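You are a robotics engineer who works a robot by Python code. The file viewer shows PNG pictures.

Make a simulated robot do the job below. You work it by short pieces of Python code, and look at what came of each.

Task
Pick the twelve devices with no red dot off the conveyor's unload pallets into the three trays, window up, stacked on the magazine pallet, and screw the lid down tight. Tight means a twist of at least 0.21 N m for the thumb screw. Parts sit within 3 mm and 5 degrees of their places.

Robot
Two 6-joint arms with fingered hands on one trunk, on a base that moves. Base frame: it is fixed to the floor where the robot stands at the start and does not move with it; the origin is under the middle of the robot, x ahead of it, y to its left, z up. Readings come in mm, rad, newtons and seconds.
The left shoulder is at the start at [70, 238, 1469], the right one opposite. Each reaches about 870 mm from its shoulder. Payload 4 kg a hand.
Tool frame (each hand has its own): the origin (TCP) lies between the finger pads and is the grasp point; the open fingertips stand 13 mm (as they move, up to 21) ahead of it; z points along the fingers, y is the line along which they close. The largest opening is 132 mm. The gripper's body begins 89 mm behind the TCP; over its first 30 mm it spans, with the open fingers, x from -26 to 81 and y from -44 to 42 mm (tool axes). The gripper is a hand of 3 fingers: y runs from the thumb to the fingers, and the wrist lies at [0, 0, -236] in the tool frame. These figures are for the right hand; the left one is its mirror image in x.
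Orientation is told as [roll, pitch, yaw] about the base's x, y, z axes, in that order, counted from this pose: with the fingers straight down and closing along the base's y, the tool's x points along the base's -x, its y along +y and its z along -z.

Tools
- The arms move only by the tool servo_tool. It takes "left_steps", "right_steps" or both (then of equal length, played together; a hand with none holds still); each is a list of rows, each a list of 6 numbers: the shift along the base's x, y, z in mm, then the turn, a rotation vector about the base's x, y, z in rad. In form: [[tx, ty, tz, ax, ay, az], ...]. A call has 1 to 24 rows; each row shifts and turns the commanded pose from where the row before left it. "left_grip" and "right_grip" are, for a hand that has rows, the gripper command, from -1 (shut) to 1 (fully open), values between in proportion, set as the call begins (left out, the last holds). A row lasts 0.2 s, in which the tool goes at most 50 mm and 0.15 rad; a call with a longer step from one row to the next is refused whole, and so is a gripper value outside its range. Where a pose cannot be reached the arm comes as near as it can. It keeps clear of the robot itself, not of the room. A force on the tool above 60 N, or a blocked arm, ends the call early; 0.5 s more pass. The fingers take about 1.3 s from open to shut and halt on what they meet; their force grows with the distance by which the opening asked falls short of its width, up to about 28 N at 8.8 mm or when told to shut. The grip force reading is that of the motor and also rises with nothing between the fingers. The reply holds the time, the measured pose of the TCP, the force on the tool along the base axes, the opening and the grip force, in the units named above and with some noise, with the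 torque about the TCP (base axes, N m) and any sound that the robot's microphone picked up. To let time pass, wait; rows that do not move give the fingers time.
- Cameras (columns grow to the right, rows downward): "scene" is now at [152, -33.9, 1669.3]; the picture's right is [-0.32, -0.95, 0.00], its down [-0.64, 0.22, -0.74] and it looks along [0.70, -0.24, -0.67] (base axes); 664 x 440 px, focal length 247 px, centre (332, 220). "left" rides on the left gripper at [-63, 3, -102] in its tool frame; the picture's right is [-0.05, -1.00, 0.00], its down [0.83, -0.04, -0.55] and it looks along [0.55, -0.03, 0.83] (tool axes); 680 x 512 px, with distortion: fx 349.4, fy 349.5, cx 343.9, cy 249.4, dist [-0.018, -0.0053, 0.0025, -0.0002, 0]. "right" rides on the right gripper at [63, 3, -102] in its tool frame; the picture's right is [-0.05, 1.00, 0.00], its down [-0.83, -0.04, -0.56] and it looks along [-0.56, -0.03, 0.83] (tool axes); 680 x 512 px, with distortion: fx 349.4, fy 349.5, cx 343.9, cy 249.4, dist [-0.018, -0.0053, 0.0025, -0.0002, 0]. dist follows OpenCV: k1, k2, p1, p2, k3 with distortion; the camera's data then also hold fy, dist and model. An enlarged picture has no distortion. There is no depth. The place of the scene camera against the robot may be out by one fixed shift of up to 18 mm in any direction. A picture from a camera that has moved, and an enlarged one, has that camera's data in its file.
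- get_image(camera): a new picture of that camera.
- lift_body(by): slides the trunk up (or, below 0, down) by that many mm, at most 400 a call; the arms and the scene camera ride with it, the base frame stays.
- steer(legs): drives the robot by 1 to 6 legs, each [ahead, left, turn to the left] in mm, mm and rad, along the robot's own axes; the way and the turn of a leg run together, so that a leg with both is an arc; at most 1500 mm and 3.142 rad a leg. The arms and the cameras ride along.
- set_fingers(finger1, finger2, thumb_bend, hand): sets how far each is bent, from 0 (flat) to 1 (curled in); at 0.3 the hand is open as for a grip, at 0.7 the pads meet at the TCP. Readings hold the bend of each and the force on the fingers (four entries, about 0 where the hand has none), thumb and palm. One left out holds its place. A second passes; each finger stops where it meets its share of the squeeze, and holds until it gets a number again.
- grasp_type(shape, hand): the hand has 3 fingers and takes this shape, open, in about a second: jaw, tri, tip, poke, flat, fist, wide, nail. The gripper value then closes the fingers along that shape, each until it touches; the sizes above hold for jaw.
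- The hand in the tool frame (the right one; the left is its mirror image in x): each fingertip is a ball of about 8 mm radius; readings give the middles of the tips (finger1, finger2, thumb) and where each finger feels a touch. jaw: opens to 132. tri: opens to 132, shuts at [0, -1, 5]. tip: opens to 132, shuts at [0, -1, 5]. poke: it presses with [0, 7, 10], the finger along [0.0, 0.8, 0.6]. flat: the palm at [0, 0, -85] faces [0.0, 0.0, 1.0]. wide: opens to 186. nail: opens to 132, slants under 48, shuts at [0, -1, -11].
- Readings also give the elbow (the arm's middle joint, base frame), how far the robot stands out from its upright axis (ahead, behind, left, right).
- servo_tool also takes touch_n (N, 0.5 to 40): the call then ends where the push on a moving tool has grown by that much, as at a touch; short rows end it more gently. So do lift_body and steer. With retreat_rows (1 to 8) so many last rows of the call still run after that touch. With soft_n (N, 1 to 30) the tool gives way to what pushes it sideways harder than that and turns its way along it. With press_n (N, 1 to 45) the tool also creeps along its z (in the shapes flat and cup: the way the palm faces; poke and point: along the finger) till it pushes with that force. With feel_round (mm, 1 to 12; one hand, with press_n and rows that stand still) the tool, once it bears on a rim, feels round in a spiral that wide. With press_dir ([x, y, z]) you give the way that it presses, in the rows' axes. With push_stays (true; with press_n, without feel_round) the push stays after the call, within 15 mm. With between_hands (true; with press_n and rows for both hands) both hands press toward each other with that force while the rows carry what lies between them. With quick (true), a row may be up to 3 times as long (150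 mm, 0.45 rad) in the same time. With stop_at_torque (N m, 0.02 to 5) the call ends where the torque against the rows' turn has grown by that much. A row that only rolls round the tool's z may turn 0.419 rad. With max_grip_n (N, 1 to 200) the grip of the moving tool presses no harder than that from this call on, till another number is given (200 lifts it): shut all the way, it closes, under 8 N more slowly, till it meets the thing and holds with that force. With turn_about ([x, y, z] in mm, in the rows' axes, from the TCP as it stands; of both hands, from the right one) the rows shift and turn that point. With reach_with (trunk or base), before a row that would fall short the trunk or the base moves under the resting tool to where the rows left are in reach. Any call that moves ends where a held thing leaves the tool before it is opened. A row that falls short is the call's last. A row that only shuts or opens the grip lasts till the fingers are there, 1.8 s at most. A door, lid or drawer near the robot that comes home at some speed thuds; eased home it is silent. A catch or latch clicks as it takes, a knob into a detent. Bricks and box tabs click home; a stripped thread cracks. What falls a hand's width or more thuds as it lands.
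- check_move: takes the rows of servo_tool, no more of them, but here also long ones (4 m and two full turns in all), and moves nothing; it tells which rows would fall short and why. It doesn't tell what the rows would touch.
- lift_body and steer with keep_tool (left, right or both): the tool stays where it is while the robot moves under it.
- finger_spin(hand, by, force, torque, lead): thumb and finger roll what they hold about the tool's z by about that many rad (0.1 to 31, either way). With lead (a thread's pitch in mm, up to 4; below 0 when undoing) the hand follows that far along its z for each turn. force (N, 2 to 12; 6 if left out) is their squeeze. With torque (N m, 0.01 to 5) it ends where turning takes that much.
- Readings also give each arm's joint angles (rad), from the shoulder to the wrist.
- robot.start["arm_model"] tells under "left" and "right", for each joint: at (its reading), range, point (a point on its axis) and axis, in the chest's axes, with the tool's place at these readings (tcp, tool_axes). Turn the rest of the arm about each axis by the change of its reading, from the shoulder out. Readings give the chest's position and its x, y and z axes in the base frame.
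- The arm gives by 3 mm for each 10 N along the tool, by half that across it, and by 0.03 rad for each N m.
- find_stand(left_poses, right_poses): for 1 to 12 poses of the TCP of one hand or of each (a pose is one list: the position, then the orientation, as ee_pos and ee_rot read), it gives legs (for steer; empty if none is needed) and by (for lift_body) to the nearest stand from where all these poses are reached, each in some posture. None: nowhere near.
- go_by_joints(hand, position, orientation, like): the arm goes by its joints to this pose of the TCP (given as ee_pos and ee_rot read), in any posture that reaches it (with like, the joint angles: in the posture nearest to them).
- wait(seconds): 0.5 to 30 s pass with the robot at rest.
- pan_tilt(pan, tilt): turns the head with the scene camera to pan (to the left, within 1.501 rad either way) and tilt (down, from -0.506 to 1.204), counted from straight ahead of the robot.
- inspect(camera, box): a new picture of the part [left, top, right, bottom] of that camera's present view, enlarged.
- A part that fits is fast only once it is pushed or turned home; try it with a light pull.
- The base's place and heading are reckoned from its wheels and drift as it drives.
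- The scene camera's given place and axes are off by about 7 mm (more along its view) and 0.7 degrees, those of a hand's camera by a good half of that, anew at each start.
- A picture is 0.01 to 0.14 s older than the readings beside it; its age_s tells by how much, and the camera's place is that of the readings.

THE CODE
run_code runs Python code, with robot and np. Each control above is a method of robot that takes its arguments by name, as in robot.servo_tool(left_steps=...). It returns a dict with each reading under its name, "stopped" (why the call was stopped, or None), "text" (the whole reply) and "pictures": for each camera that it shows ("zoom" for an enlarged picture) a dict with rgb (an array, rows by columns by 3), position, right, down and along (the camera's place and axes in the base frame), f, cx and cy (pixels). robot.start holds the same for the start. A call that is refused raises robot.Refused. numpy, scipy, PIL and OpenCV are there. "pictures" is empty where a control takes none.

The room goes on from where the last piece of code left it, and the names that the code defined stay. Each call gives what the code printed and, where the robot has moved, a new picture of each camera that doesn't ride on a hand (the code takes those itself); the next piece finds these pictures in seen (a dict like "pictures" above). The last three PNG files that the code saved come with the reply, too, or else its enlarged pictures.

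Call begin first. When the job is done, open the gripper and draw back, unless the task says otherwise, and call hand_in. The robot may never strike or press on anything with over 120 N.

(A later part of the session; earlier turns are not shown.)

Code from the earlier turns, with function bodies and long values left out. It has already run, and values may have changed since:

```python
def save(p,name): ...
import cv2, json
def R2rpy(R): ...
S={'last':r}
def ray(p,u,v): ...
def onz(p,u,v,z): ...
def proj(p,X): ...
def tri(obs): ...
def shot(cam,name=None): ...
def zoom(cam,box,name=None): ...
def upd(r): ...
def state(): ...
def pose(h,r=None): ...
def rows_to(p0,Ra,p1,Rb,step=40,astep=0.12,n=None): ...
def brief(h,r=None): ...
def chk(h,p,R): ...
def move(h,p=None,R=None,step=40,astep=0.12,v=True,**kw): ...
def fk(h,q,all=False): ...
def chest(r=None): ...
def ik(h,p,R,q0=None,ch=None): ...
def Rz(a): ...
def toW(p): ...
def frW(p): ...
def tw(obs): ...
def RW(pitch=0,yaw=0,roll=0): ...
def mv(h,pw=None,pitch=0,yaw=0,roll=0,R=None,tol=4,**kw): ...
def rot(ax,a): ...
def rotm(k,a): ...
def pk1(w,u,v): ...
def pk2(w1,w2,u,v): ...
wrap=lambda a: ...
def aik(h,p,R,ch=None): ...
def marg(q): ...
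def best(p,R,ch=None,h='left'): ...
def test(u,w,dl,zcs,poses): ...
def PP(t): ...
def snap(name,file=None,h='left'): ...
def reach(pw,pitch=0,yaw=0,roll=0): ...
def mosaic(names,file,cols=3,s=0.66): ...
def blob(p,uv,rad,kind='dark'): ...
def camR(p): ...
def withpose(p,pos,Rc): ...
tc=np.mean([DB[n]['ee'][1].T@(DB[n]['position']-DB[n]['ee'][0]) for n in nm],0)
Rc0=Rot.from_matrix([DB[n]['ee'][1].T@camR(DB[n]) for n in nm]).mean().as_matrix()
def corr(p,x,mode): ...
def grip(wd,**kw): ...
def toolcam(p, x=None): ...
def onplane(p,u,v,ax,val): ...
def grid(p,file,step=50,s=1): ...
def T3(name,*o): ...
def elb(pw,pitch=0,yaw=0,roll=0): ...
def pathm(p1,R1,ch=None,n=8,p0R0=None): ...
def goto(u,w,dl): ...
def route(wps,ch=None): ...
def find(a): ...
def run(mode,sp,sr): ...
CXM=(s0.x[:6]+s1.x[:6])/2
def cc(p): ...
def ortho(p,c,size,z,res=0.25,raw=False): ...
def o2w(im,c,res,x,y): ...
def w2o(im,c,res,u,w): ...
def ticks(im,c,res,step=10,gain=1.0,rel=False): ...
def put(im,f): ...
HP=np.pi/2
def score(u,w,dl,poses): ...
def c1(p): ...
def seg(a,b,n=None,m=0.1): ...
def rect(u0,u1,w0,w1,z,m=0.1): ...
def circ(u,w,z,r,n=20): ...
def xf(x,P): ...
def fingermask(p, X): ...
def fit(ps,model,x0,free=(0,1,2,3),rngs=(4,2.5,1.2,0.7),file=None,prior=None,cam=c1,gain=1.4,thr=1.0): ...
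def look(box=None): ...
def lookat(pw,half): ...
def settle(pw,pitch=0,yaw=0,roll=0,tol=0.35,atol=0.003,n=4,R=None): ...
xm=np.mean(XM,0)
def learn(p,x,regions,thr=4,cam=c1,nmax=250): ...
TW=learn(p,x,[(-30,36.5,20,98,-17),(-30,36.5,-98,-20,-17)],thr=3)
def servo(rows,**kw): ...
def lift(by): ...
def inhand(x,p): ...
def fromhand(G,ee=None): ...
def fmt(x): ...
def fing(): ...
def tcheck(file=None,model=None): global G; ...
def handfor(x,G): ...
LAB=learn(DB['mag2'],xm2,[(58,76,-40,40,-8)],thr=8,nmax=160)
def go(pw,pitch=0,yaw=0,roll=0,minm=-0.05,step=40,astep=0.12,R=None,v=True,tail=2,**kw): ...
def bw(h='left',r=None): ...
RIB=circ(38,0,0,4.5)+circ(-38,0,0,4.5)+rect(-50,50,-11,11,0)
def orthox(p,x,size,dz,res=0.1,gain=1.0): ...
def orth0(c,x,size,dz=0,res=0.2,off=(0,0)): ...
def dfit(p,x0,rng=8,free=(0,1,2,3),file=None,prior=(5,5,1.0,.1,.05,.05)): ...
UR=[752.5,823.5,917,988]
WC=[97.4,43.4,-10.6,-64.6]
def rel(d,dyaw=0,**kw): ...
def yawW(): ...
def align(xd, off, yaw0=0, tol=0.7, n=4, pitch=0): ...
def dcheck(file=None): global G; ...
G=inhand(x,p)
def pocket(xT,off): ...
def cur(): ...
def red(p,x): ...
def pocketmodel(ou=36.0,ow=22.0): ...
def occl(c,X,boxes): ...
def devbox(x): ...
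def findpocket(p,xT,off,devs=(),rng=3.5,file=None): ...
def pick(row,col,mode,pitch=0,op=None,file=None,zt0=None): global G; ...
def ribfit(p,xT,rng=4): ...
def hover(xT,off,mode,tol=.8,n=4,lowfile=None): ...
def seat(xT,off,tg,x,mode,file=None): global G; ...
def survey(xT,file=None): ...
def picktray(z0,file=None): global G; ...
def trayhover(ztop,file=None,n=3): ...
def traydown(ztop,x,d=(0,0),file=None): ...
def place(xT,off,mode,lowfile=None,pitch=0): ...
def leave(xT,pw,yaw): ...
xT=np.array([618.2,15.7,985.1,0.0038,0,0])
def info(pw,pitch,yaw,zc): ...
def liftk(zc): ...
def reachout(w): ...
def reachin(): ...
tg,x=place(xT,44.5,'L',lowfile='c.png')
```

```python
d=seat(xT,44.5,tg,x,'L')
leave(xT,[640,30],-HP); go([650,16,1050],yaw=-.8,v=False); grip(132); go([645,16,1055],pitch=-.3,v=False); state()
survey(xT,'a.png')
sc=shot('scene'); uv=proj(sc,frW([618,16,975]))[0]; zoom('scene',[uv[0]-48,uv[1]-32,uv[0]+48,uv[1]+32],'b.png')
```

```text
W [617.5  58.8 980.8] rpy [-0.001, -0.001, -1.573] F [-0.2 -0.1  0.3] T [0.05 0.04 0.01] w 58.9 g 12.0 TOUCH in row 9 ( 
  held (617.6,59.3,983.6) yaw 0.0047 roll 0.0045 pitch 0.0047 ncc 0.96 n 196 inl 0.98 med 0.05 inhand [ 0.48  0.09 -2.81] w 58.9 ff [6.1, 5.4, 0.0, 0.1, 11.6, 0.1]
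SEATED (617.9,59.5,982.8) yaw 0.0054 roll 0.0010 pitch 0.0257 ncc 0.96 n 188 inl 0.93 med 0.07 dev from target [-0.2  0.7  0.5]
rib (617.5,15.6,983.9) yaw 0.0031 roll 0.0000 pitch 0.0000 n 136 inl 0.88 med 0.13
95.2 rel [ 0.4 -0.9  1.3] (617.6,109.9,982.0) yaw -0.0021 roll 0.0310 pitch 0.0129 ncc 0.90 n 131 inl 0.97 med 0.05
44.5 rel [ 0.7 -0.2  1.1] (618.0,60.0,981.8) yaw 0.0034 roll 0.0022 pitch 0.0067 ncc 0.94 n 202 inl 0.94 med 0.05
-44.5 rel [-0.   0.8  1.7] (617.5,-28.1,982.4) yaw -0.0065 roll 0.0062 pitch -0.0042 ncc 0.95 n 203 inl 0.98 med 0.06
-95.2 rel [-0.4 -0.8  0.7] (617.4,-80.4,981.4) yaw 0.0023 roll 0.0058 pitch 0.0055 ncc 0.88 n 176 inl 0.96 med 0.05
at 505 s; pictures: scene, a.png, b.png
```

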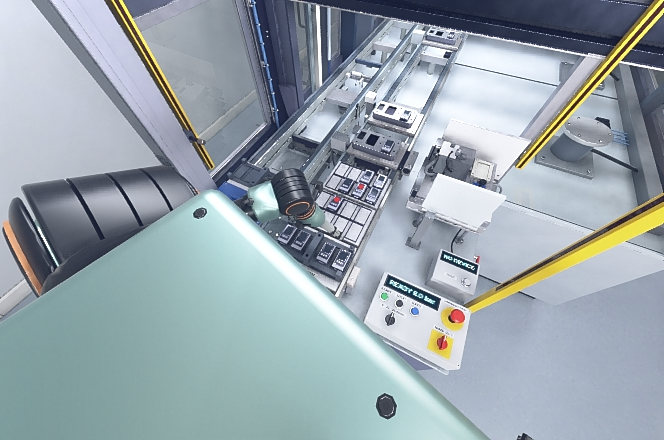

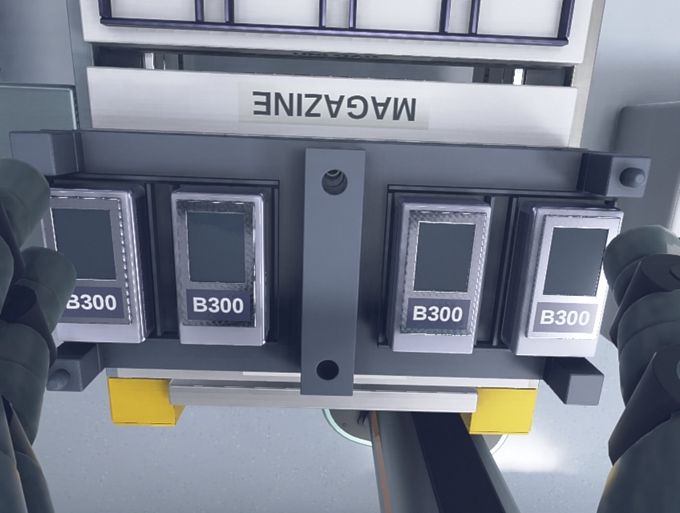

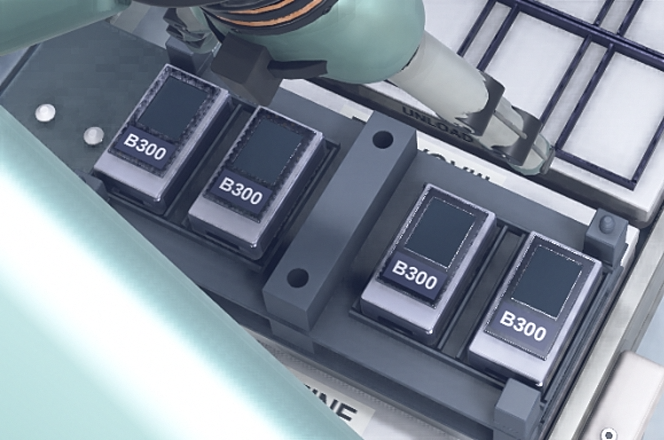

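```python
go([645,16,1050],v=False); go([720,60,1050],v=False); go([790,200,1040],v=False); go([796,358,1000],v=False)
print([info((796,358,946),0,0,z) for z in(1485,1450,1420)],[info((796,358,1030),0,0,z) for z in(1485,1450,1420)])
liftk(1450)
x=picktray(949.5,'a.png')
```

```text
[None, (-0.04, [551.0, 190.0, 1292.0], [0.86, 0.41, -1.29]), (0.19, [527.0, 209.0, 1258.0], [0.92, 0.64, -1.39])] [(0.28, [518.0, 218.0, 1327.0], [0.95, 0.73, -1.44]), (0.4, [507.0, 234.0, 1303.0], [1.02, 0.85, -1.51]), (0.37, [501.0, 245.0, 1286.0], [1.08, 0.93, -1.56])]
trunk [ 224.  -218.  1452.4] None
W [795.2 359.2 999.2] rpy [-0.002, -0.001, -0.001] F [ 1.1  0.6 -0.9] T [ 0.03 -0.    0.  ] w 131.3 g 0.1  
tray (798.2,357.4,947.9) yaw 0.0049 roll 0.0000 pitch 0.0000 n 136 inl 0.93 med 0.09
tray (796.0,358.7,948.5) yaw 0.0043 roll 0.0000 pitch 0.0000 n 129 inl 0.96 med 0.10
W [796.3 357.7 945.7] rpy [0.004, 0.009, 0.008] F [-0.1  0.1  0.8] T [-0.01 -0.    0.03] w 41.5 g 0.1  
tray (795.8,357.9,948.8) yaw 0.0050 roll 0.0000 pitch 0.0000 n 345 inl 0.97 med 0.07 [ 0.56  0.36 -3.19]
  held (797.3,358.1,949.4) yaw 0.0082 roll -0.0034 pitch 0.0037 n 316 inl 0.94 med 0.07 inhand [ 0.46  0.17 -3.97] [-0.0084, -0.0053, 0.0002]
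W [797.7 358.  958.9] rpy [0.004, 0.009, 0.008] F [-0.3  0.7 -1.3] T [ 0.03  0.01 -0.04] w 19.2 g 22.0  
  held (797.4,358.3,962.9) yaw 0.0081 roll -0.0153 pitch 0.0053 n 314 inl 0.92 med 0.07 inhand [ 0.45  0.28 -3.95] [-0.0193, -0.0037, 0.0001]
[0.23, 0.26, -1.72]
at 526 s; pictures: scene, a.png
```

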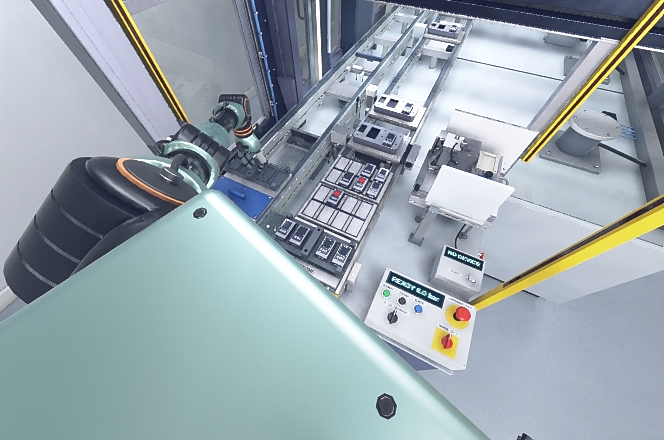

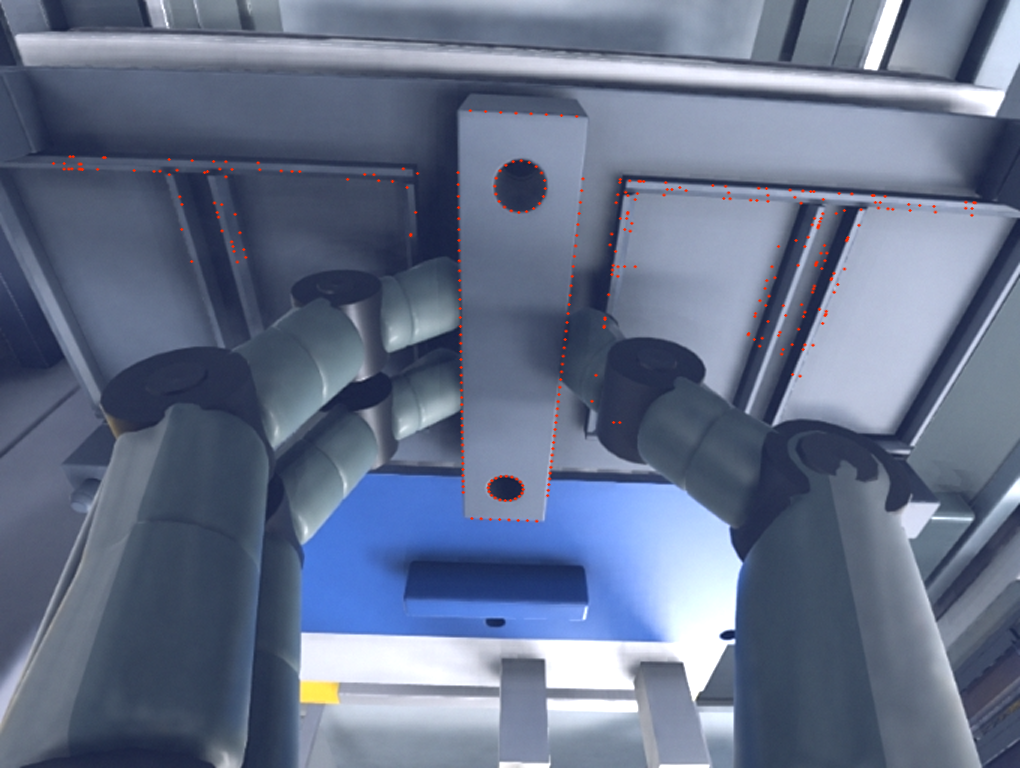

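```python
go([796,358,1030],step=12,v=False); liftk(1489); go([790,200,1045],step=25,v=False); go([720,60,1045],step=25,v=False); go([619,16,1040],step=25,v=False); tcheck(model=RIB+TW)
pw,Re=handfor([618.5,16,1011.3+15,.003],G); go(pw,R=Re,step=10)
x=trayhover(1011.3,'a.png')
```

```text
trunk [ 223.3 -216.8 1489.4] None
W [ 795.   356.7 1030.5] rpy [0.003, -0.006, -0.003] F [-0.7  0.3 -2.1] T [ 0.04 -0.02  0.  ] w 19.2 g 21.9  
  held (618.7,17.3,1043.0) yaw -0.0008 roll -0.0301 pitch -0.0015 n 310 inl 0.93 med 0.07 inhand [ 0.34  0.42 -3.8 ] [-0.0281, -0.0035, 0.0012]
W [ 618.6   16.2 1020. ] rpy [0.029, 0.008, 0.003] F [-0.7 -0.3 -1. ] T [-0.01 -0.    0.06] w 19.2 g 21.9  
  held (618.1,16.3,1023.9) yaw 0.0041 roll -0.0015 pitch 0.0046 n 311 inl 0.93 med 0.08 inhand [ 0.33  0.43 -3.8 ] [-0.0285, -0.0034, 0.0012]
  mag (617.7,16.1,932.9) yaw 0.0025 roll 0.0000 pitch 0.0000 n 78 inl 0.96 med 0.11
  err [-0.6 -0.2] -0.0011
at 538 s; pictures: scene, a.png
```

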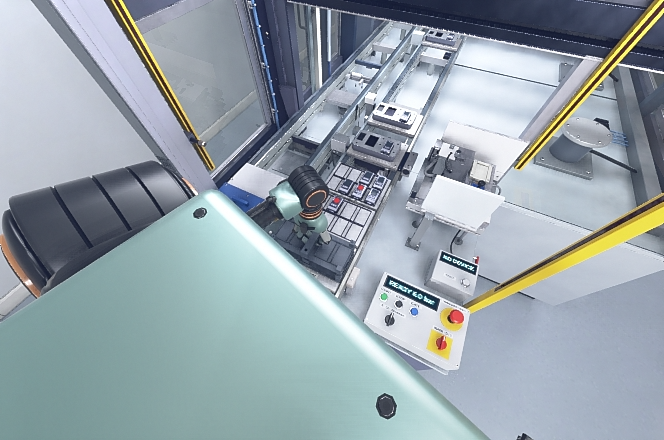

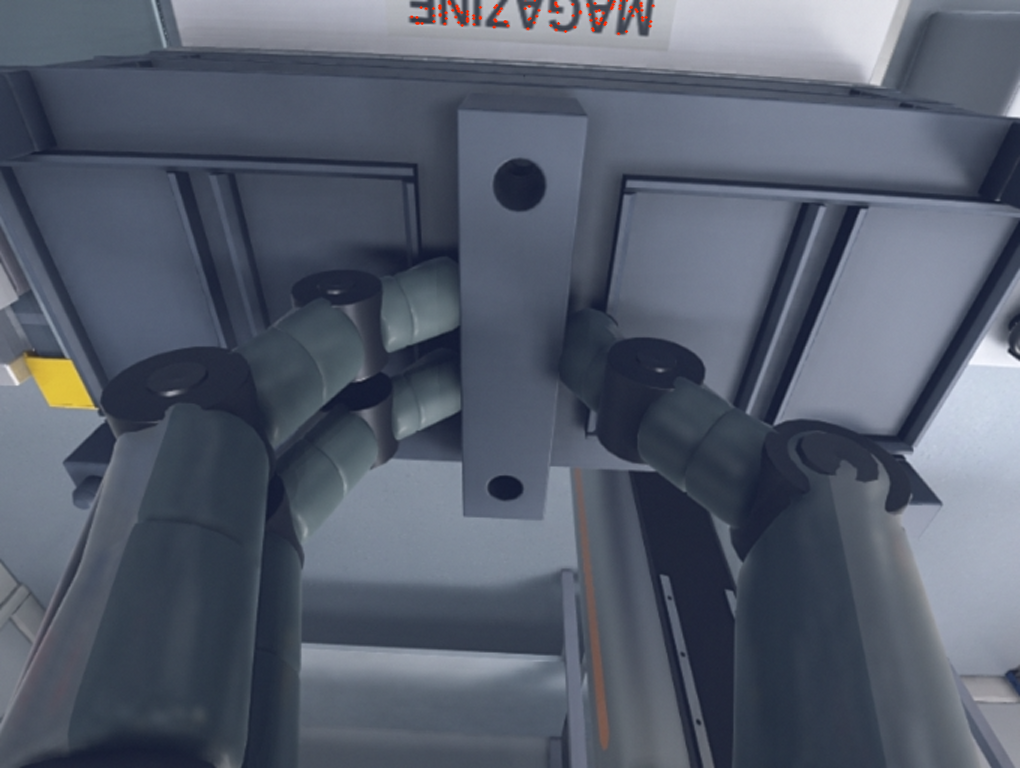

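```python
xr=traydown(1011.3,x,(-.3,-.2),'a.png')
sc=shot('scene'); uv=proj(sc,frW([618,16,985]))[0]; zoom('scene',[uv[0]-48,uv[1]-32,uv[0]+48,uv[1]+32],'b.png')
for w,yw,pt in((111,0,-.04),(-79,0,-.04),(60,-HP,0),(-29,-HP,0)): print(w,[info((618,w,z),pt,yw,1489) for z in(1007,1047)])
print(chk('left',frW([618,-79,1047]),RW(-.04)))
```

```text
W [ 618.4   15.9 1007.9] rpy [0.027, 0.008, 0.003] F [ 0.3 -0.2 -2. ] T [-0.02  0.   -0.04] w 19.2 g 21.8  
  held (618.0,16.3,1011.7) yaw 0.0041 roll -0.0048 pitch 0.0022 n 312 inl 0.92 med 0.09 inhand [ 0.36  0.45 -3.77] [-0.0318, -0.0058, 0.0012]
W [ 618.9   15.8 1007.8] rpy [0.027, 0.008, 0.003] F [-0.2  0.9  1.4] T [-0.05  0.01 -0.01] w 19.1 g 22.5  
  held (618.5,16.2,1011.8) yaw 0.0027 roll -0.0045 pitch 0.0018 n 311 inl 0.94 med 0.08 inhand [ 0.37  0.43 -3.94] [-0.0315, -0.0062, -0.0003]
[-0.54  0.09  1.5 ]
placed (618.3,15.1,1012.6) yaw -0.0055 roll 0.0080 pitch -0.0416 n 170 inl 0.60 med 0.22
  mag (618.7,15.2,932.9) yaw 0.0025 roll 0.0000 pitch 0.0000 n 112 inl 0.98 med 0.06
111 [(0.25, [386.0, 293.0, 1377.0], [1.2, 2.07, -1.16]), None]
-79 [(0.15, [311.0, 2.0, 1170.0], [-0.01, 2.11, -1.86]), (0.01, [324.0, -1.0, 1169.0], [-0.01, 2.21, -2.0])]
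60 [(0.42, [353.0, 231.0, 1272.0], [0.8, 2.09, -1.55]), (0.32, [378.0, 264.0, 1317.0], [0.99, 2.19, -1.53])]
-29 [(0.15, [330.0, 89.0, 1183.0], [0.28, 2.11, -1.85]), (0.03, [346.0, 100.0, 1186.0], [0.32, 2.21, -1.97])]
every row is in reach
left fingertips at the last pose, as now bent (base frame): [[596.0, -210.0, 1041.0], [573.0, -204.0, 1041.0], [569.0, -264.0, 1042.0]]
at 546 s; pictures: scene, a.png, b.png
```

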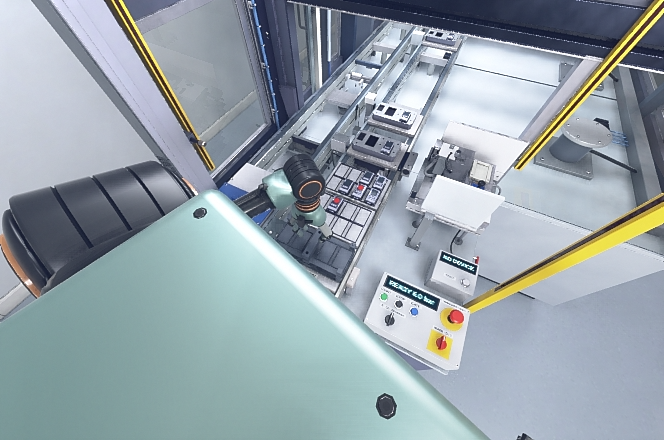

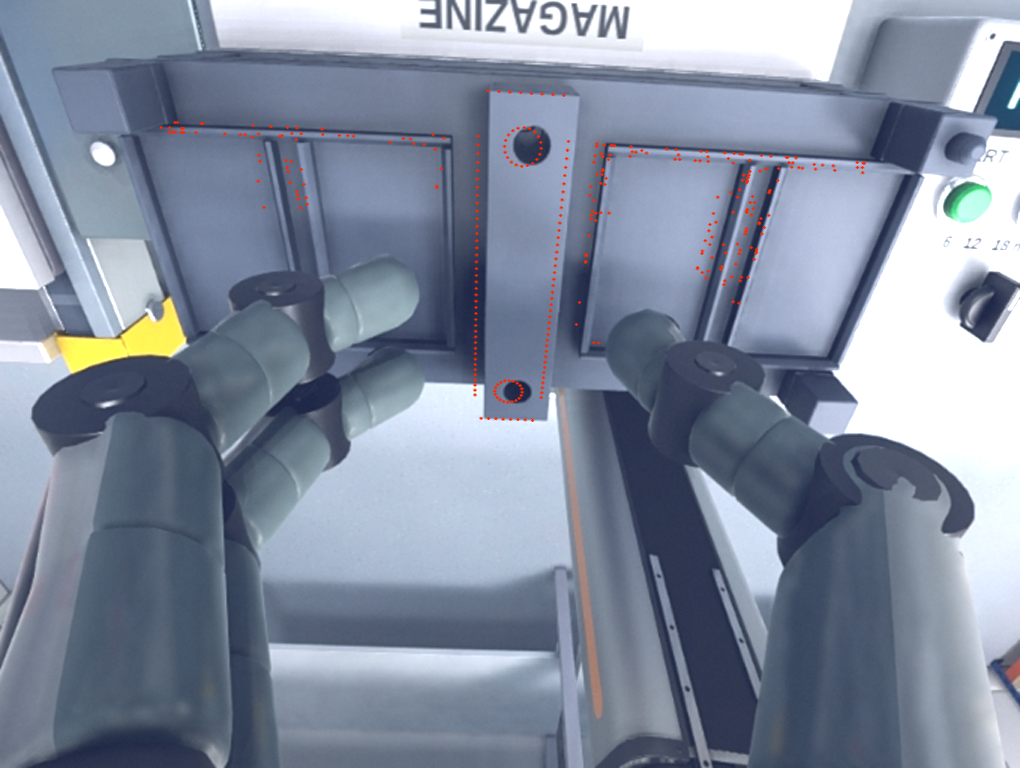

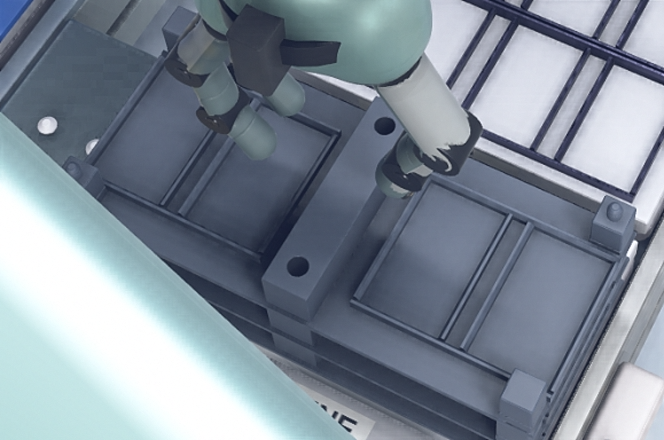

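```python
def stackfit(ztop,file=None):
    state(); p=look(); best_=None
    for dw in(-2.5,0,2.5):
        x,i=fit(p,RIB,[618.3,15.5+dw,ztop,.003],rngs=(2.5,1.2,.6)); s=float(i.split()[3])*int(i.split()[1])
        if best_ is None or s>best_[0]: best_=(s,x)
    xr,i=fit(p,RIB+TW,best_[1],free=range(6),rngs=(1.2,.6),file=file); print('tray',fmt(xr),i)
    xb,i=fit(p,LAB,np.r_[xm[:3],.0025,0,0],free=(0,1),rngs=(2,1.2,.6)); print('  mag',fmt(xb),i,'rel',(xr[:3]-xb[:3]).round(1)); return xr
bw(); xr=stackfit(1011.5,'a.png')
go([630,16,1035],v=False); xr=stackfit(1011.5)
go([630,10,1040],pitch=-.1,v=False); xr=stackfit(1011.5)
```

```text
W [ 619.4   15.4 1051.4] rpy [0.008, -0.006, 0.005] F [-0.3 -0.2  0.5] T [ 0.01 -0.03 -0.02] w 42.6 g 0.0  
tray (617.9,12.5,1010.5) yaw 0.0043 roll -0.0036 pitch -0.0032 n 309 inl 0.83 med 0.10
  mag (618.8,15.3,932.9) yaw 0.0025 roll 0.0000 pitch 0.0000 n 112 inl 0.97 med 0.06 rel [-0.8 -2.8 77.6]
tray (618.2,13.5,1010.6) yaw 0.0030 roll -0.0037 pitch -0.0010 n 326 inl 0.85 med 0.09
  mag (618.8,16.0,932.9) yaw 0.0025 roll 0.0000 pitch 0.0000 n 159 inl 0.97 med 0.09 rel [-0.6 -2.5 77.8]
tray (617.8,13.4,1011.4) yaw 0.0043 roll -0.0025 pitch -0.0027 n 303 inl 0.85 med 0.11
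  mag (618.6,16.3,932.9) yaw 0.0025 roll 0.0000 pitch 0.0000 n 154 inl 0.90 med 0.11 rel [-0.8 -2.8 78.5]
at 549 s; pictures: scene, a.png
```

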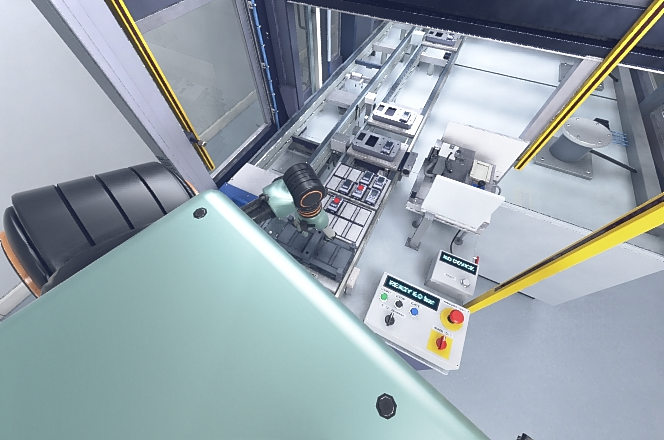

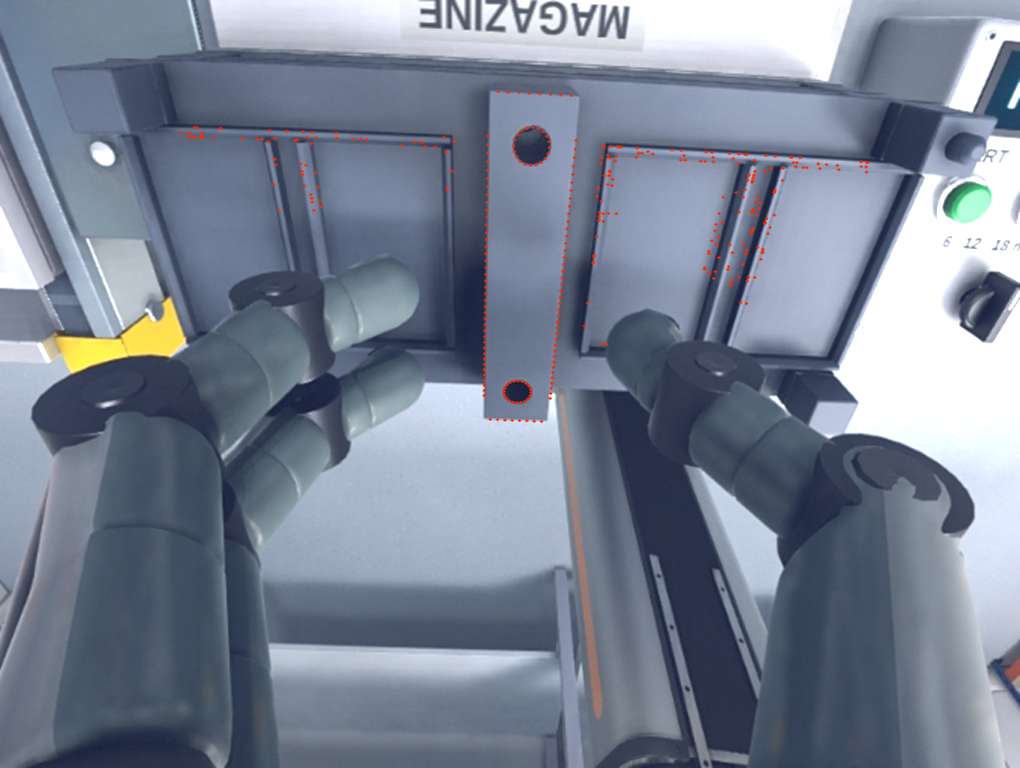

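```python
def faceview(file,gain=1.8):
    state(); p=look(); xb,i=fit(p,LAB,np.r_[xm[:3],.0025,0,0],free=(0,1),rngs=(2,1.2,.6)); print('mag',fmt(xb),i)
    c=c1(p); res=.2; H,Wd=int(115/res),int(260/res); ii,jj=np.mgrid[0:H,0:Wd]
    P=np.stack([np.full(ii.size,51.),-(jj.ravel()-(Wd-1)/2)*res,42.5-(ii.ravel()-(H-1)/2)*res],1)
    uv=proj(c,xf(xb,P)).astype(np.float32).reshape(H,Wd,2)
    im=ticks(cv2.remap(np.asarray(p['rgb']).astype(np.uint8),uv[...,0],uv[...,1],cv2.INTER_CUBIC),(42.5,0),res,gain=gain)
    for w in(-116,-11,11,116):
        x=int(round((Wd-1)/2-w/res)); im[::4,x]=(255,0,0)
    put(im,file); return p
go([700,16,1045],v=False); grip(132); go([760,16,990],v=False)
p=faceview('a.png'); save(p,'b.png')
```

```text
mag (621.1,16.5,932.9) yaw 0.0025 roll 0.0000 pitch 0.0000 n 146 inl 0.84 med 0.15
at 553 s; pictures: scene, a.png, b.png
```

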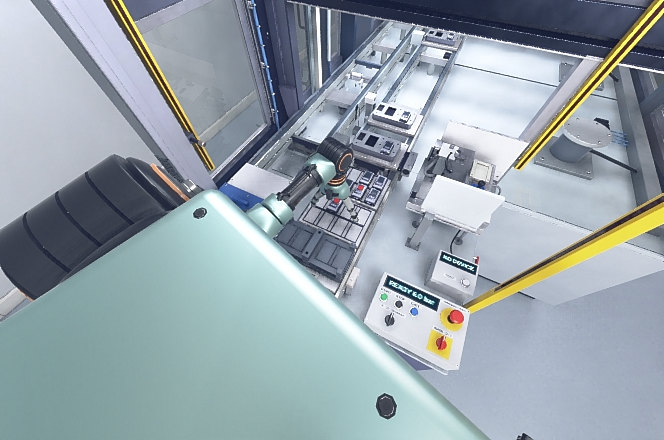

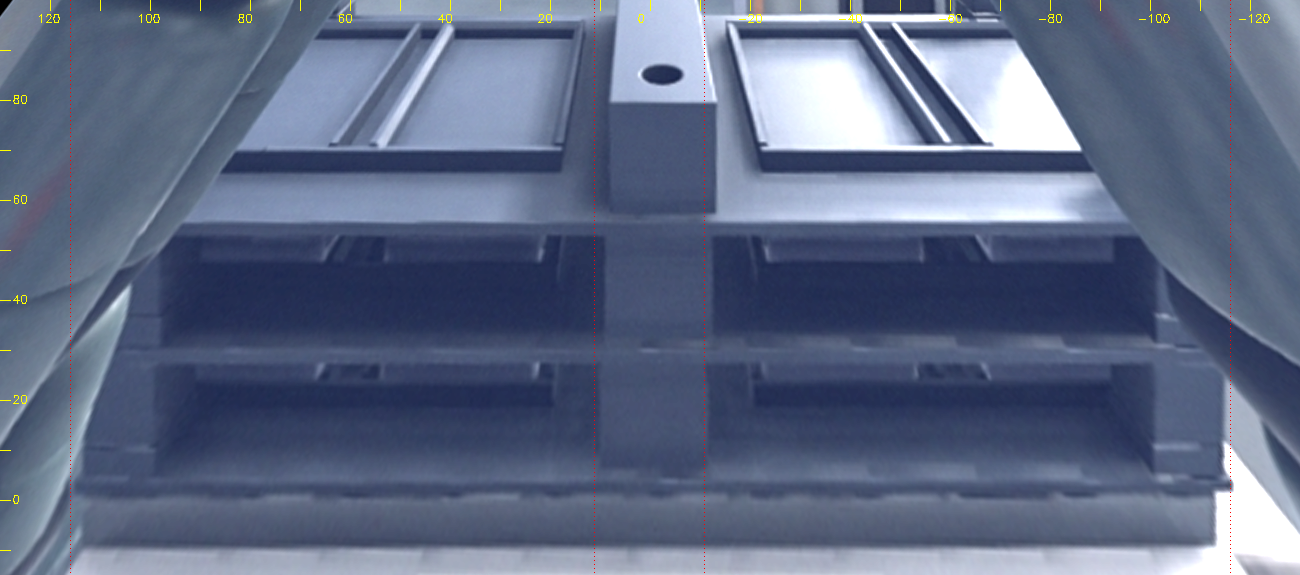

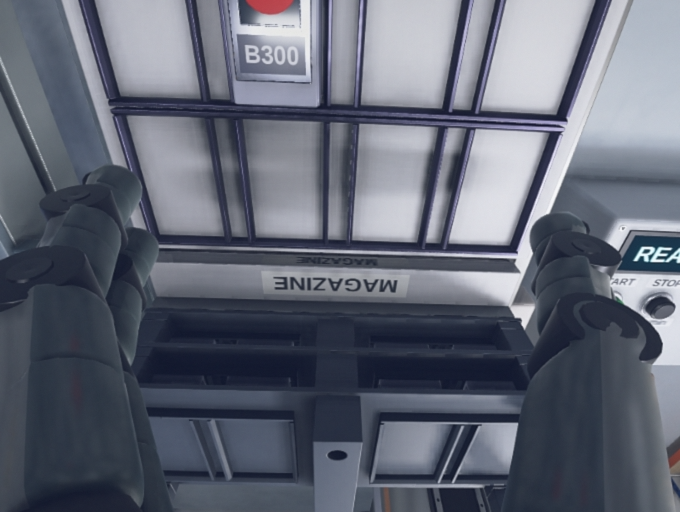

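```python
def rel_stack(ztop,x0,model=None):
    state(); p=look()
    xr,i=fit(p,model or RIB,x0,rngs=(2.5,1.2,.6)); xb,i2=fit(p,LAB,np.r_[xm[:3],.0025,0,0],free=(0,1),rngs=(2,1.2,.6))
    print('   tray',fmt(xr),i,'| mag',xb[:2].round(1),i2,'rel',(xr[:2]-xb[:2]).round(1),'F',toW(S['last']['left_mean force']).round(1),'ff',S['last']['left_finger forces'][4]); return xr,xb,p
go([760,16,1045],v=False); grip(42); go([618.5,15,1045],v=False); go([618.5,16,1010],step=8,touch_n=3)
xr,xb,p=rel_stack(1011.3,np.array([618,13.3,1011.3,.004,0,0]))
rel([0,5,0],step=1.5,v=False); xr,xb,p=rel_stack(1011.3,xr)
for k in range(12):
    rel([0,.9,0],step=1,v=False); print(cur().round(1)); xr,xb,p=rel_stack(1011.3,xr)
    if xr[1]-xb[1]>0.2 or abs(toW(S['last']['left_mean force'])[1])>5: break
rel([0,-7,0],step=2,v=False); xr,xb,p=rel_stack(1011.3,xr)
rel([0,0,35],step=8,v=False); xr=stackfit(1011.5,'a.png')
```

```text
W [ 617.7   15.6 1009.5] rpy [-0.001, -0.003, -0.001] F [ 0.5 -0.5  0.2] T [-0.    0.01  0.01] w 41.2 g 0.1  
   tray (617.6,13.1,1010.8) yaw 0.0038 roll 0.0000 pitch 0.0000 n 136 inl 0.82 med 0.09 | mag [618.3  15.8] n 62 inl 0.98 med 0.05 rel [-0.7 -2.7] F [0.2 0.4 0.2] ff 0.0
   tray (618.1,12.5,1011.4) yaw 0.0027 roll 0.0000 pitch 0.0000 n 135 inl 0.91 med 0.12 | mag [618.8  15.2] n 59 inl 0.95 med 0.08 rel [-0.7 -2.7] F [-0.3  0.2 -0.2] ff 0.0
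[ 617.4   21.1 1009.9]
   tray (618.1,13.3,1010.8) yaw 0.0008 roll 0.0000 pitch 0.0000 n 134 inl 0.90 med 0.11 | mag [618.7  16.1] n 57 inl 1.00 med 0.04 rel [-0.6 -2.8] F [-0.  -0.  -0.2] ff 0.0
[ 617.6   21.1 1009.3]
   tray (618.1,12.5,1010.9) yaw 0.0008 roll 0.0000 pitch 0.0000 n 130 inl 0.93 med 0.11 | mag [618.7  15.3] n 61 inl 1.00 med 0.05 rel [-0.6 -2.8] F [-0.  -0.3 -0.1] ff 0.0
[ 616.9   23.4 1010.3]
   tray (617.6,13.0,1011.6) yaw 0.0012 roll 0.0000 pitch 0.0000 n 129 inl 0.88 med 0.11 | mag [618.3  15.7] n 59 inl 0.95 med 0.07 rel [-0.7 -2.8] F [-0.   0.1  0.1] ff 0.1
[ 618.2   23.7 1009.4]
   tray (618.5,12.9,1011.3) yaw 0.0008 roll 0.0000 pitch 0.0000 n 128 inl 0.88 med 0.11 | mag [619.1  15.7] n 62 inl 0.98 med 0.05 rel [-0.7 -2.8] F [0.3 0.1 0. ] ff 0.2
[ 617.7   25.9 1010.3]
   tray (618.2,14.8,1011.4) yaw 0.0010 roll 0.0000 pitch 0.0000 n 127 inl 0.87 med 0.09 | mag [618.8  16.6] n 64 inl 0.95 med 0.06 rel [-0.7 -1.8] F [ 0.4 -0.3 -0.2] ff 0.4
[ 617.3   26.5 1009. ]
   tray (617.8,15.5,1010.5) yaw 0.0010 roll 0.0000 pitch 0.0000 n 127 inl 0.90 med 0.11 | mag [618.6  16.6] n 61 inl 1.00 med 0.05 rel [-0.8 -1.1] F [ 0.2 -0.5 -0. ] ff 0.6
[ 617.5   26.5 1009.2]
   tray (617.8,15.0,1010.1) yaw 0.0007 roll 0.0000 pitch 0.0000 n 126 inl 0.88 med 0.10 | mag [618.5  16.2] n 65 inl 0.98 med 0.05 rel [-0.7 -1.2] F [-0.  -0.5 -0. ] ff 0.5
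[ 615.9   26.8 1009.9]
   tray (616.6,15.0,1011.0) yaw 0.0009 roll 0.0000 pitch 0.0000 n 125 inl 0.84 med 0.11 | mag [617.6  15.4] n 60 inl 1.00 med 0.05 rel [-1.  -0.3] F [ 0.4 -1.5  0.2] ff 1.5
[ 616.    27.9 1009.1]
   tray (616.9,16.5,1010.3) yaw 0.0022 roll 0.0000 pitch 0.0000 n 125 inl 0.87 med 0.11 | mag [618.4  15.9] n 49 inl 1.00 med 0.05 rel [-1.4  0.5] F [ 0.3 -1.3  0.4] ff 1.4
   tray (617.3,16.1,1010.9) yaw 0.0029 roll 0.0000 pitch 0.0000 n 136 inl 0.88 med 0.12 | mag [618.8  15.2] n 51 inl 0.94 med 0.04 rel [-1.5  0.9] F [ 0.2  0.1 -0.2] ff 0.0
tray (617.9,16.9,1010.1) yaw 0.0032 roll -0.0026 pitch -0.0027 n 332 inl 0.84 med 0.11
  mag (619.4,16.1,932.9) yaw 0.0025 roll 0.0000 pitch 0.0000 n 61 inl 1.00 med 0.05 rel [-1.5  0.8 77.3]
at 578 s; pictures: scene, a.png
```

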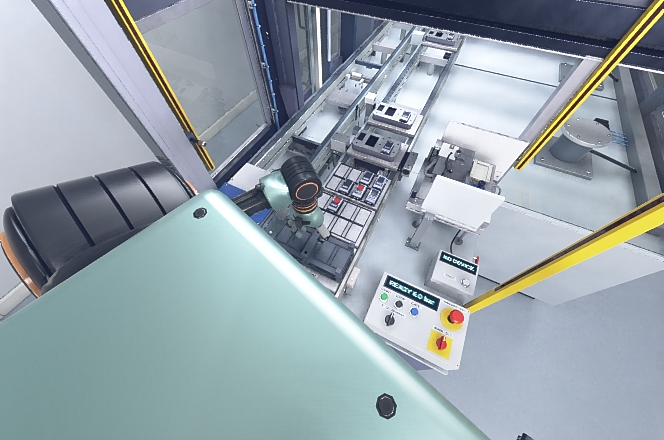

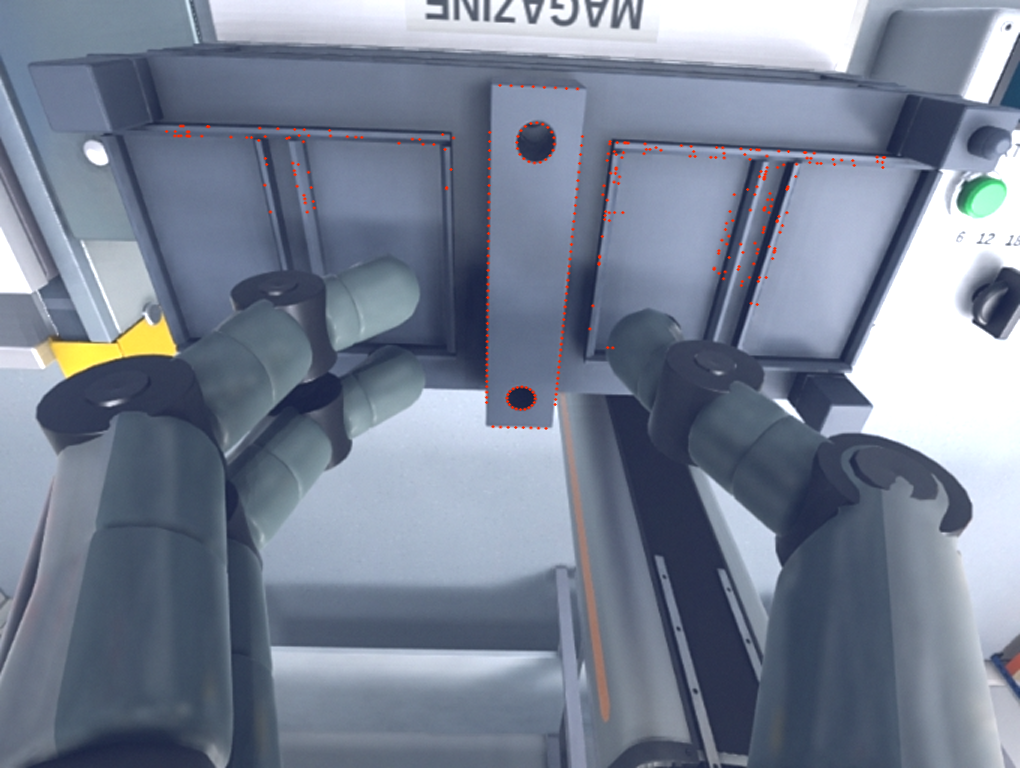

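```python
def camover(uw,z,pitch=-.3):
    R=RW(pitch); off=toW(R@(tc+Rc0@CXM[:3])); go([uw[0]-off[0],uw[1]-off[1],z],pitch=pitch,v=False); state()
def boreview(uw,file,gain=3):
    p=look(); xb,i=fit(p,LAB,np.r_[xm[:3],.0025,0,0],free=(0,1),rngs=(2,1.2,.6)); 
    z=lookat([uw[0],uw[1],1000],40); c=c1(z); print('cam',toW(c['position']).round(1),'mag',xb[:2].round(1),i)
    im=(255*(np.asarray(z['rgb'])/255.)**.5).astype(np.uint8).copy()
    h=xf(xb,np.array([[38*np.sign(uw[0]-618),0,0.]]))[0]
    for zz,col,r_ in((932.9,(255,0,0),3.5),(1011,(0,255,0),4.5)):
        for a in np.arange(0,6.28,.25):
            u,v=proj(c,np.r_[h[:2],zz]+[r_*np.cos(a),r_*np.sin(a),0])[0]; cv2.circle(im,(int(u),int(v)),1,col,-1)
    put(im,file)
camover([656.7,16.3],1045); boreview([656.7,16.3],'a.png')
```

```text
cam [ 656.4   15.8 1159.9] mag [618.2  15.4] n 150 inl 0.85 med 0.14
at 579 s; pictures: scene, a.png
```

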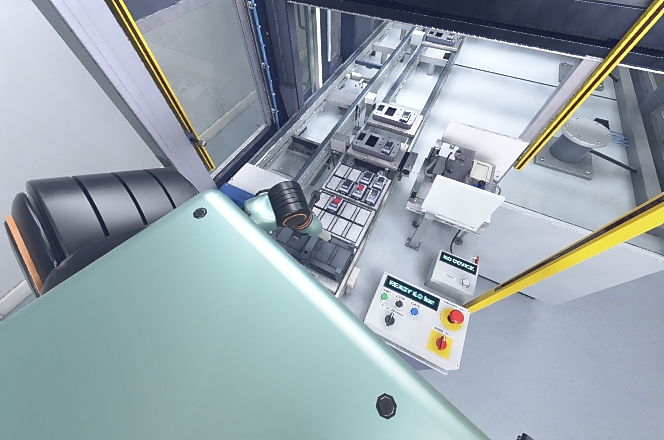

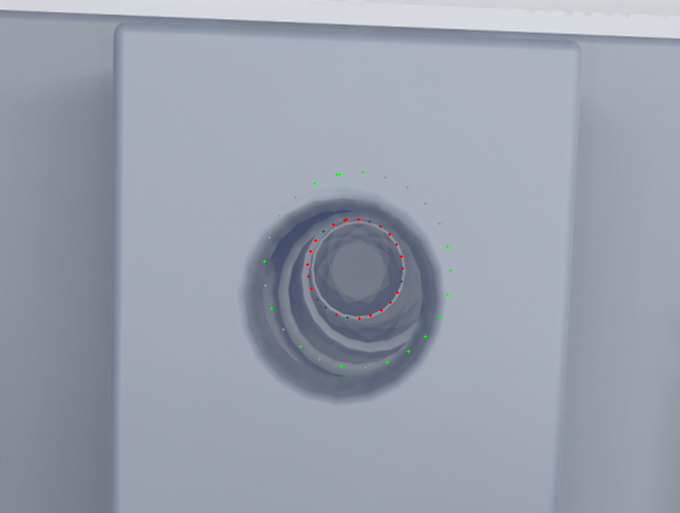

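```python
go([630,16,1045],v=False); go([626,16,1045],yaw=-HP,v=False); go([626,17,1010],yaw=-HP,step=8,touch_n=3)
state(); p=look()
LAB2=LAB+[(np.array([-a[0],-a[1],a[2]]),b) for a,b in LAB]
xr,i=fit(p,RIB,[616,16,1011,.003],rngs=(3,1.5,.6),file='a.png'); print(fmt(xr),i,inhand(xr,p)[0])
xb,i=fit(p,LAB2,[617,15,932.9,.0025],free=(0,1),rngs=(2.5,1.2,.6),file='b.png',gain=1); print(fmt(xb),i)
```

```text
W [ 625.4   17.2 1024.9] rpy [-0.001, -0.004, -1.566] F [-0.8  0.5  0.4] T [-0.01 -0.01  0.03] w 41.8 g 0.0 TOUCH in row 4 ( 
(616.2,16.5,1010.6) yaw 0.0030 roll 0.0000 pitch 0.0000 n 70 inl 1.00 med 0.07 [-0.6  -9.24 14.35]
(619.0,15.3,932.9) yaw 0.0025 roll 0.0000 pitch 0.0000 n 81 inl 0.44 med 0.34
at 586 s; pictures: scene, a.png, b.png
```

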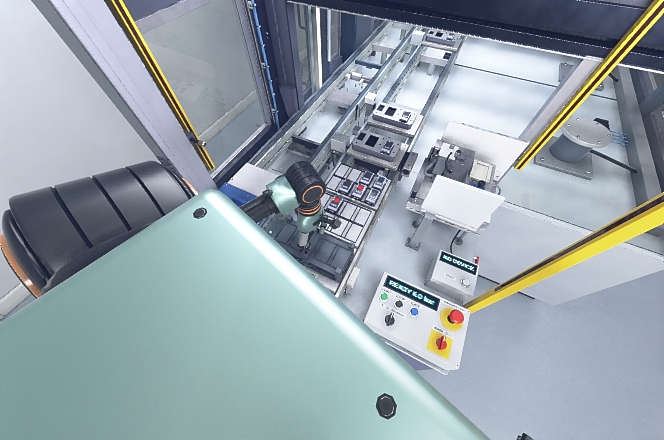

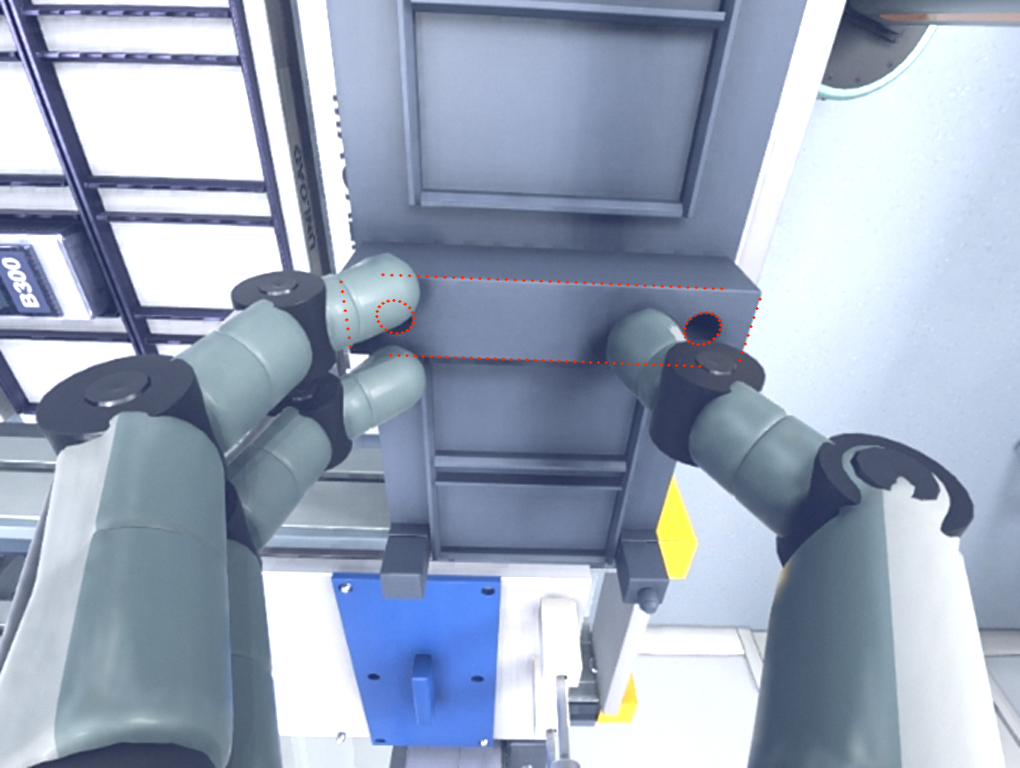

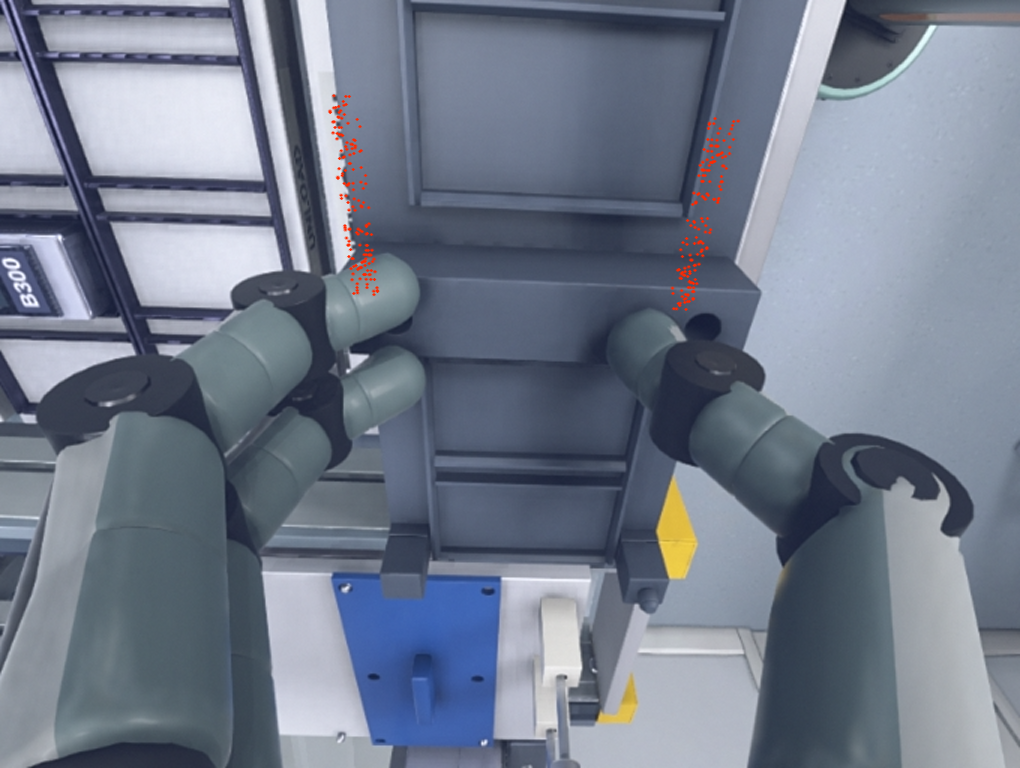

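```python
rel([0,0,15],step=8,v=False); grip(132); go([626,17,1010],yaw=-HP,step=6,touch_n=3); state(); p=look()
xr0,i=fit(p,RIB,xr,rngs=(2.5,1.2,.6)); print(fmt(xr0),i,inhand(xr0,p)[0])
xref=np.array([720,16,930,0,0,0.]); REF=learn(p,xref,[(-12,70,-60,30,0)],thr=8,nmax=200); print(len(REF))
def track():
    global xr
    state(); p=look(); xr,i=fit(p,RIB,xr,free=(0,1,3),rngs=(2.5,1.2,.6)); xb,i2=fit(p,REF,xref,free=(0,1),rngs=(1.5,1,.6))
    d=(xr[:2]-xr0[:2])-(xb[:2]-xref[:2]); print('  hand',cur().round(1),'moved',d.round(1),round(xr[3],4),i,'|',i2,'ff',S['last']['left_finger forces'][4]); return d,p
xr=xr0.copy(); d,p=track(); save(p,'a.png')
```

```text
W [ 626.2   15.6 1010. ] rpy [0.0, 0.005, -1.576] F [-0.4 -1.1  0. ] T [-0.02  0.    0.01] w 131.6 g 0.2  
(616.4,14.9,1010.9) yaw 0.0049 roll 0.0000 pitch 0.0000 n 136 inl 1.00 med 0.07 [-0.82 -9.76 -0.93]
200
  hand [ 626.2   15.8 1010.1] moved [-0.1  0.1] 0.0049 n 136 inl 1.00 med 0.07 | n 185 inl 0.98 med 0.05 ff 0.0
at 591 s; pictures: scene, a.png
```

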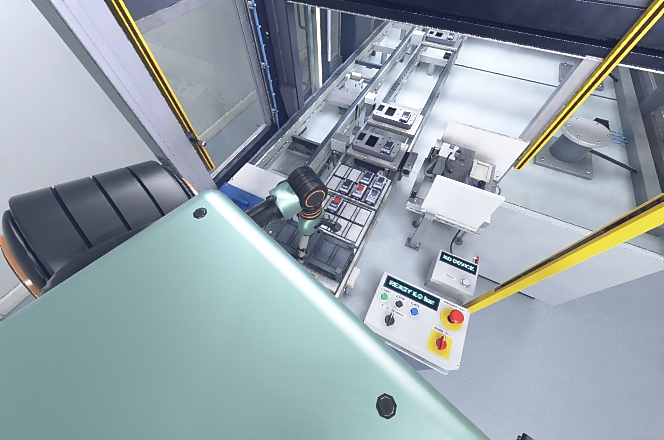

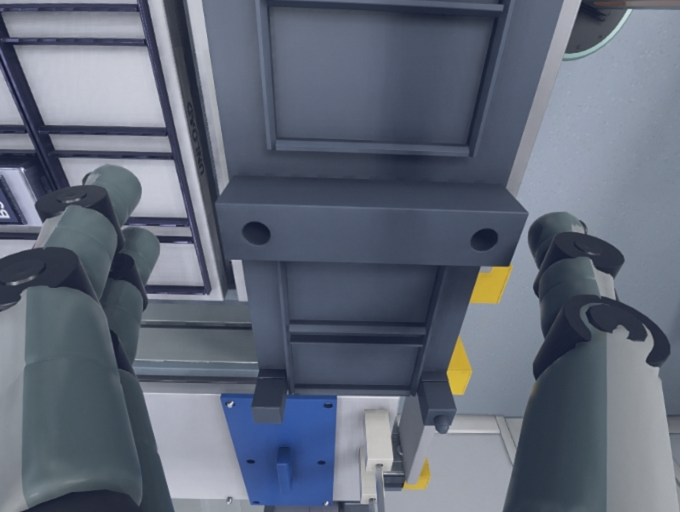

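```python
rel([3.5,0,0],step=1.5,v=False); d,p=track()
for k in range(14):
    rel([.7,0,0],step=1,v=False); d,p=track()
    if d[0]>1.1 or S['last']['left_finger forces'][4]>4: break
rel([-6,0,0],step=2,v=False); d,p=track(); rel([0,0,35],step=10,v=False)
go([630,16,1045],v=False); xr=stackfit(1011.3)
camover([656.7,16.3],1045); boreview([656.7,16.3],'a.png')
```

```text
hand [ 629.9   16.9 1009.1] moved [ 0.6 -0.2] 0.0048 n 136 inl 0.93 med 0.10 | n 193 inl 0.89 med 0.11 ff 0.1
  hand [ 630.3   16.8 1010.1] moved [-0.2  0. ] 0.0046 n 128 inl 0.99 med 0.07 | n 192 inl 0.96 med 0.06 ff 0.0
  hand [ 631.4   16.8 1010.4] moved [-0.2  0.1] 0.005 n 131 inl 0.98 med 0.07 | n 193 inl 0.97 med 0.09 ff 0.0
  hand [ 631.4   16.8 1010.4] moved [-0.2  0.1] 0.0053 n 131 inl 0.98 med 0.07 | n 194 inl 0.97 med 0.08 ff 0.0
  hand [ 632.8   18.3 1010.2] moved [0.  1.8] 0.0057 n 130 inl 0.98 med 0.08 | n 124 inl 0.90 med 0.09 ff 0.5
  hand [ 633.3   16.4 1010.2] moved [0.6 0.1] 0.0048 n 128 inl 0.99 med 0.06 | n 193 inl 0.96 med 0.10 ff 0.3
  hand [ 633.1   16.3 1010.1] moved [0.5 0.1] 0.0049 n 129 inl 0.99 med 0.07 | n 190 inl 0.94 med 0.10 ff 0.9
  hand [ 634.5   18.1 1009.9] moved [1.9 1.5] 0.005 n 124 inl 0.98 med 0.07 | n 128 inl 0.84 med 0.15 ff 1.0
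  hand [ 629.9   15.9 1010.5] moved [ 1.9 -0. ] 0.005 n 136 inl 1.00 med 0.07 | n 192 inl 0.93 med 0.09 ff 0.0
tray (619.0,16.3,1011.0) yaw 0.0040 roll -0.0032 pitch -0.0035 n 300 inl 0.88 med 0.11
  mag (618.6,15.3,932.9) yaw 0.0025 roll 0.0000 pitch 0.0000 n 155 inl 0.95 med 0.10 rel [ 0.5  1.  78.1]
cam [ 657.6   16.1 1157.5] mag [617.4  15.7] n 152 inl 0.88 med 0.09
at 610 s; pictures: scene, a.png
```

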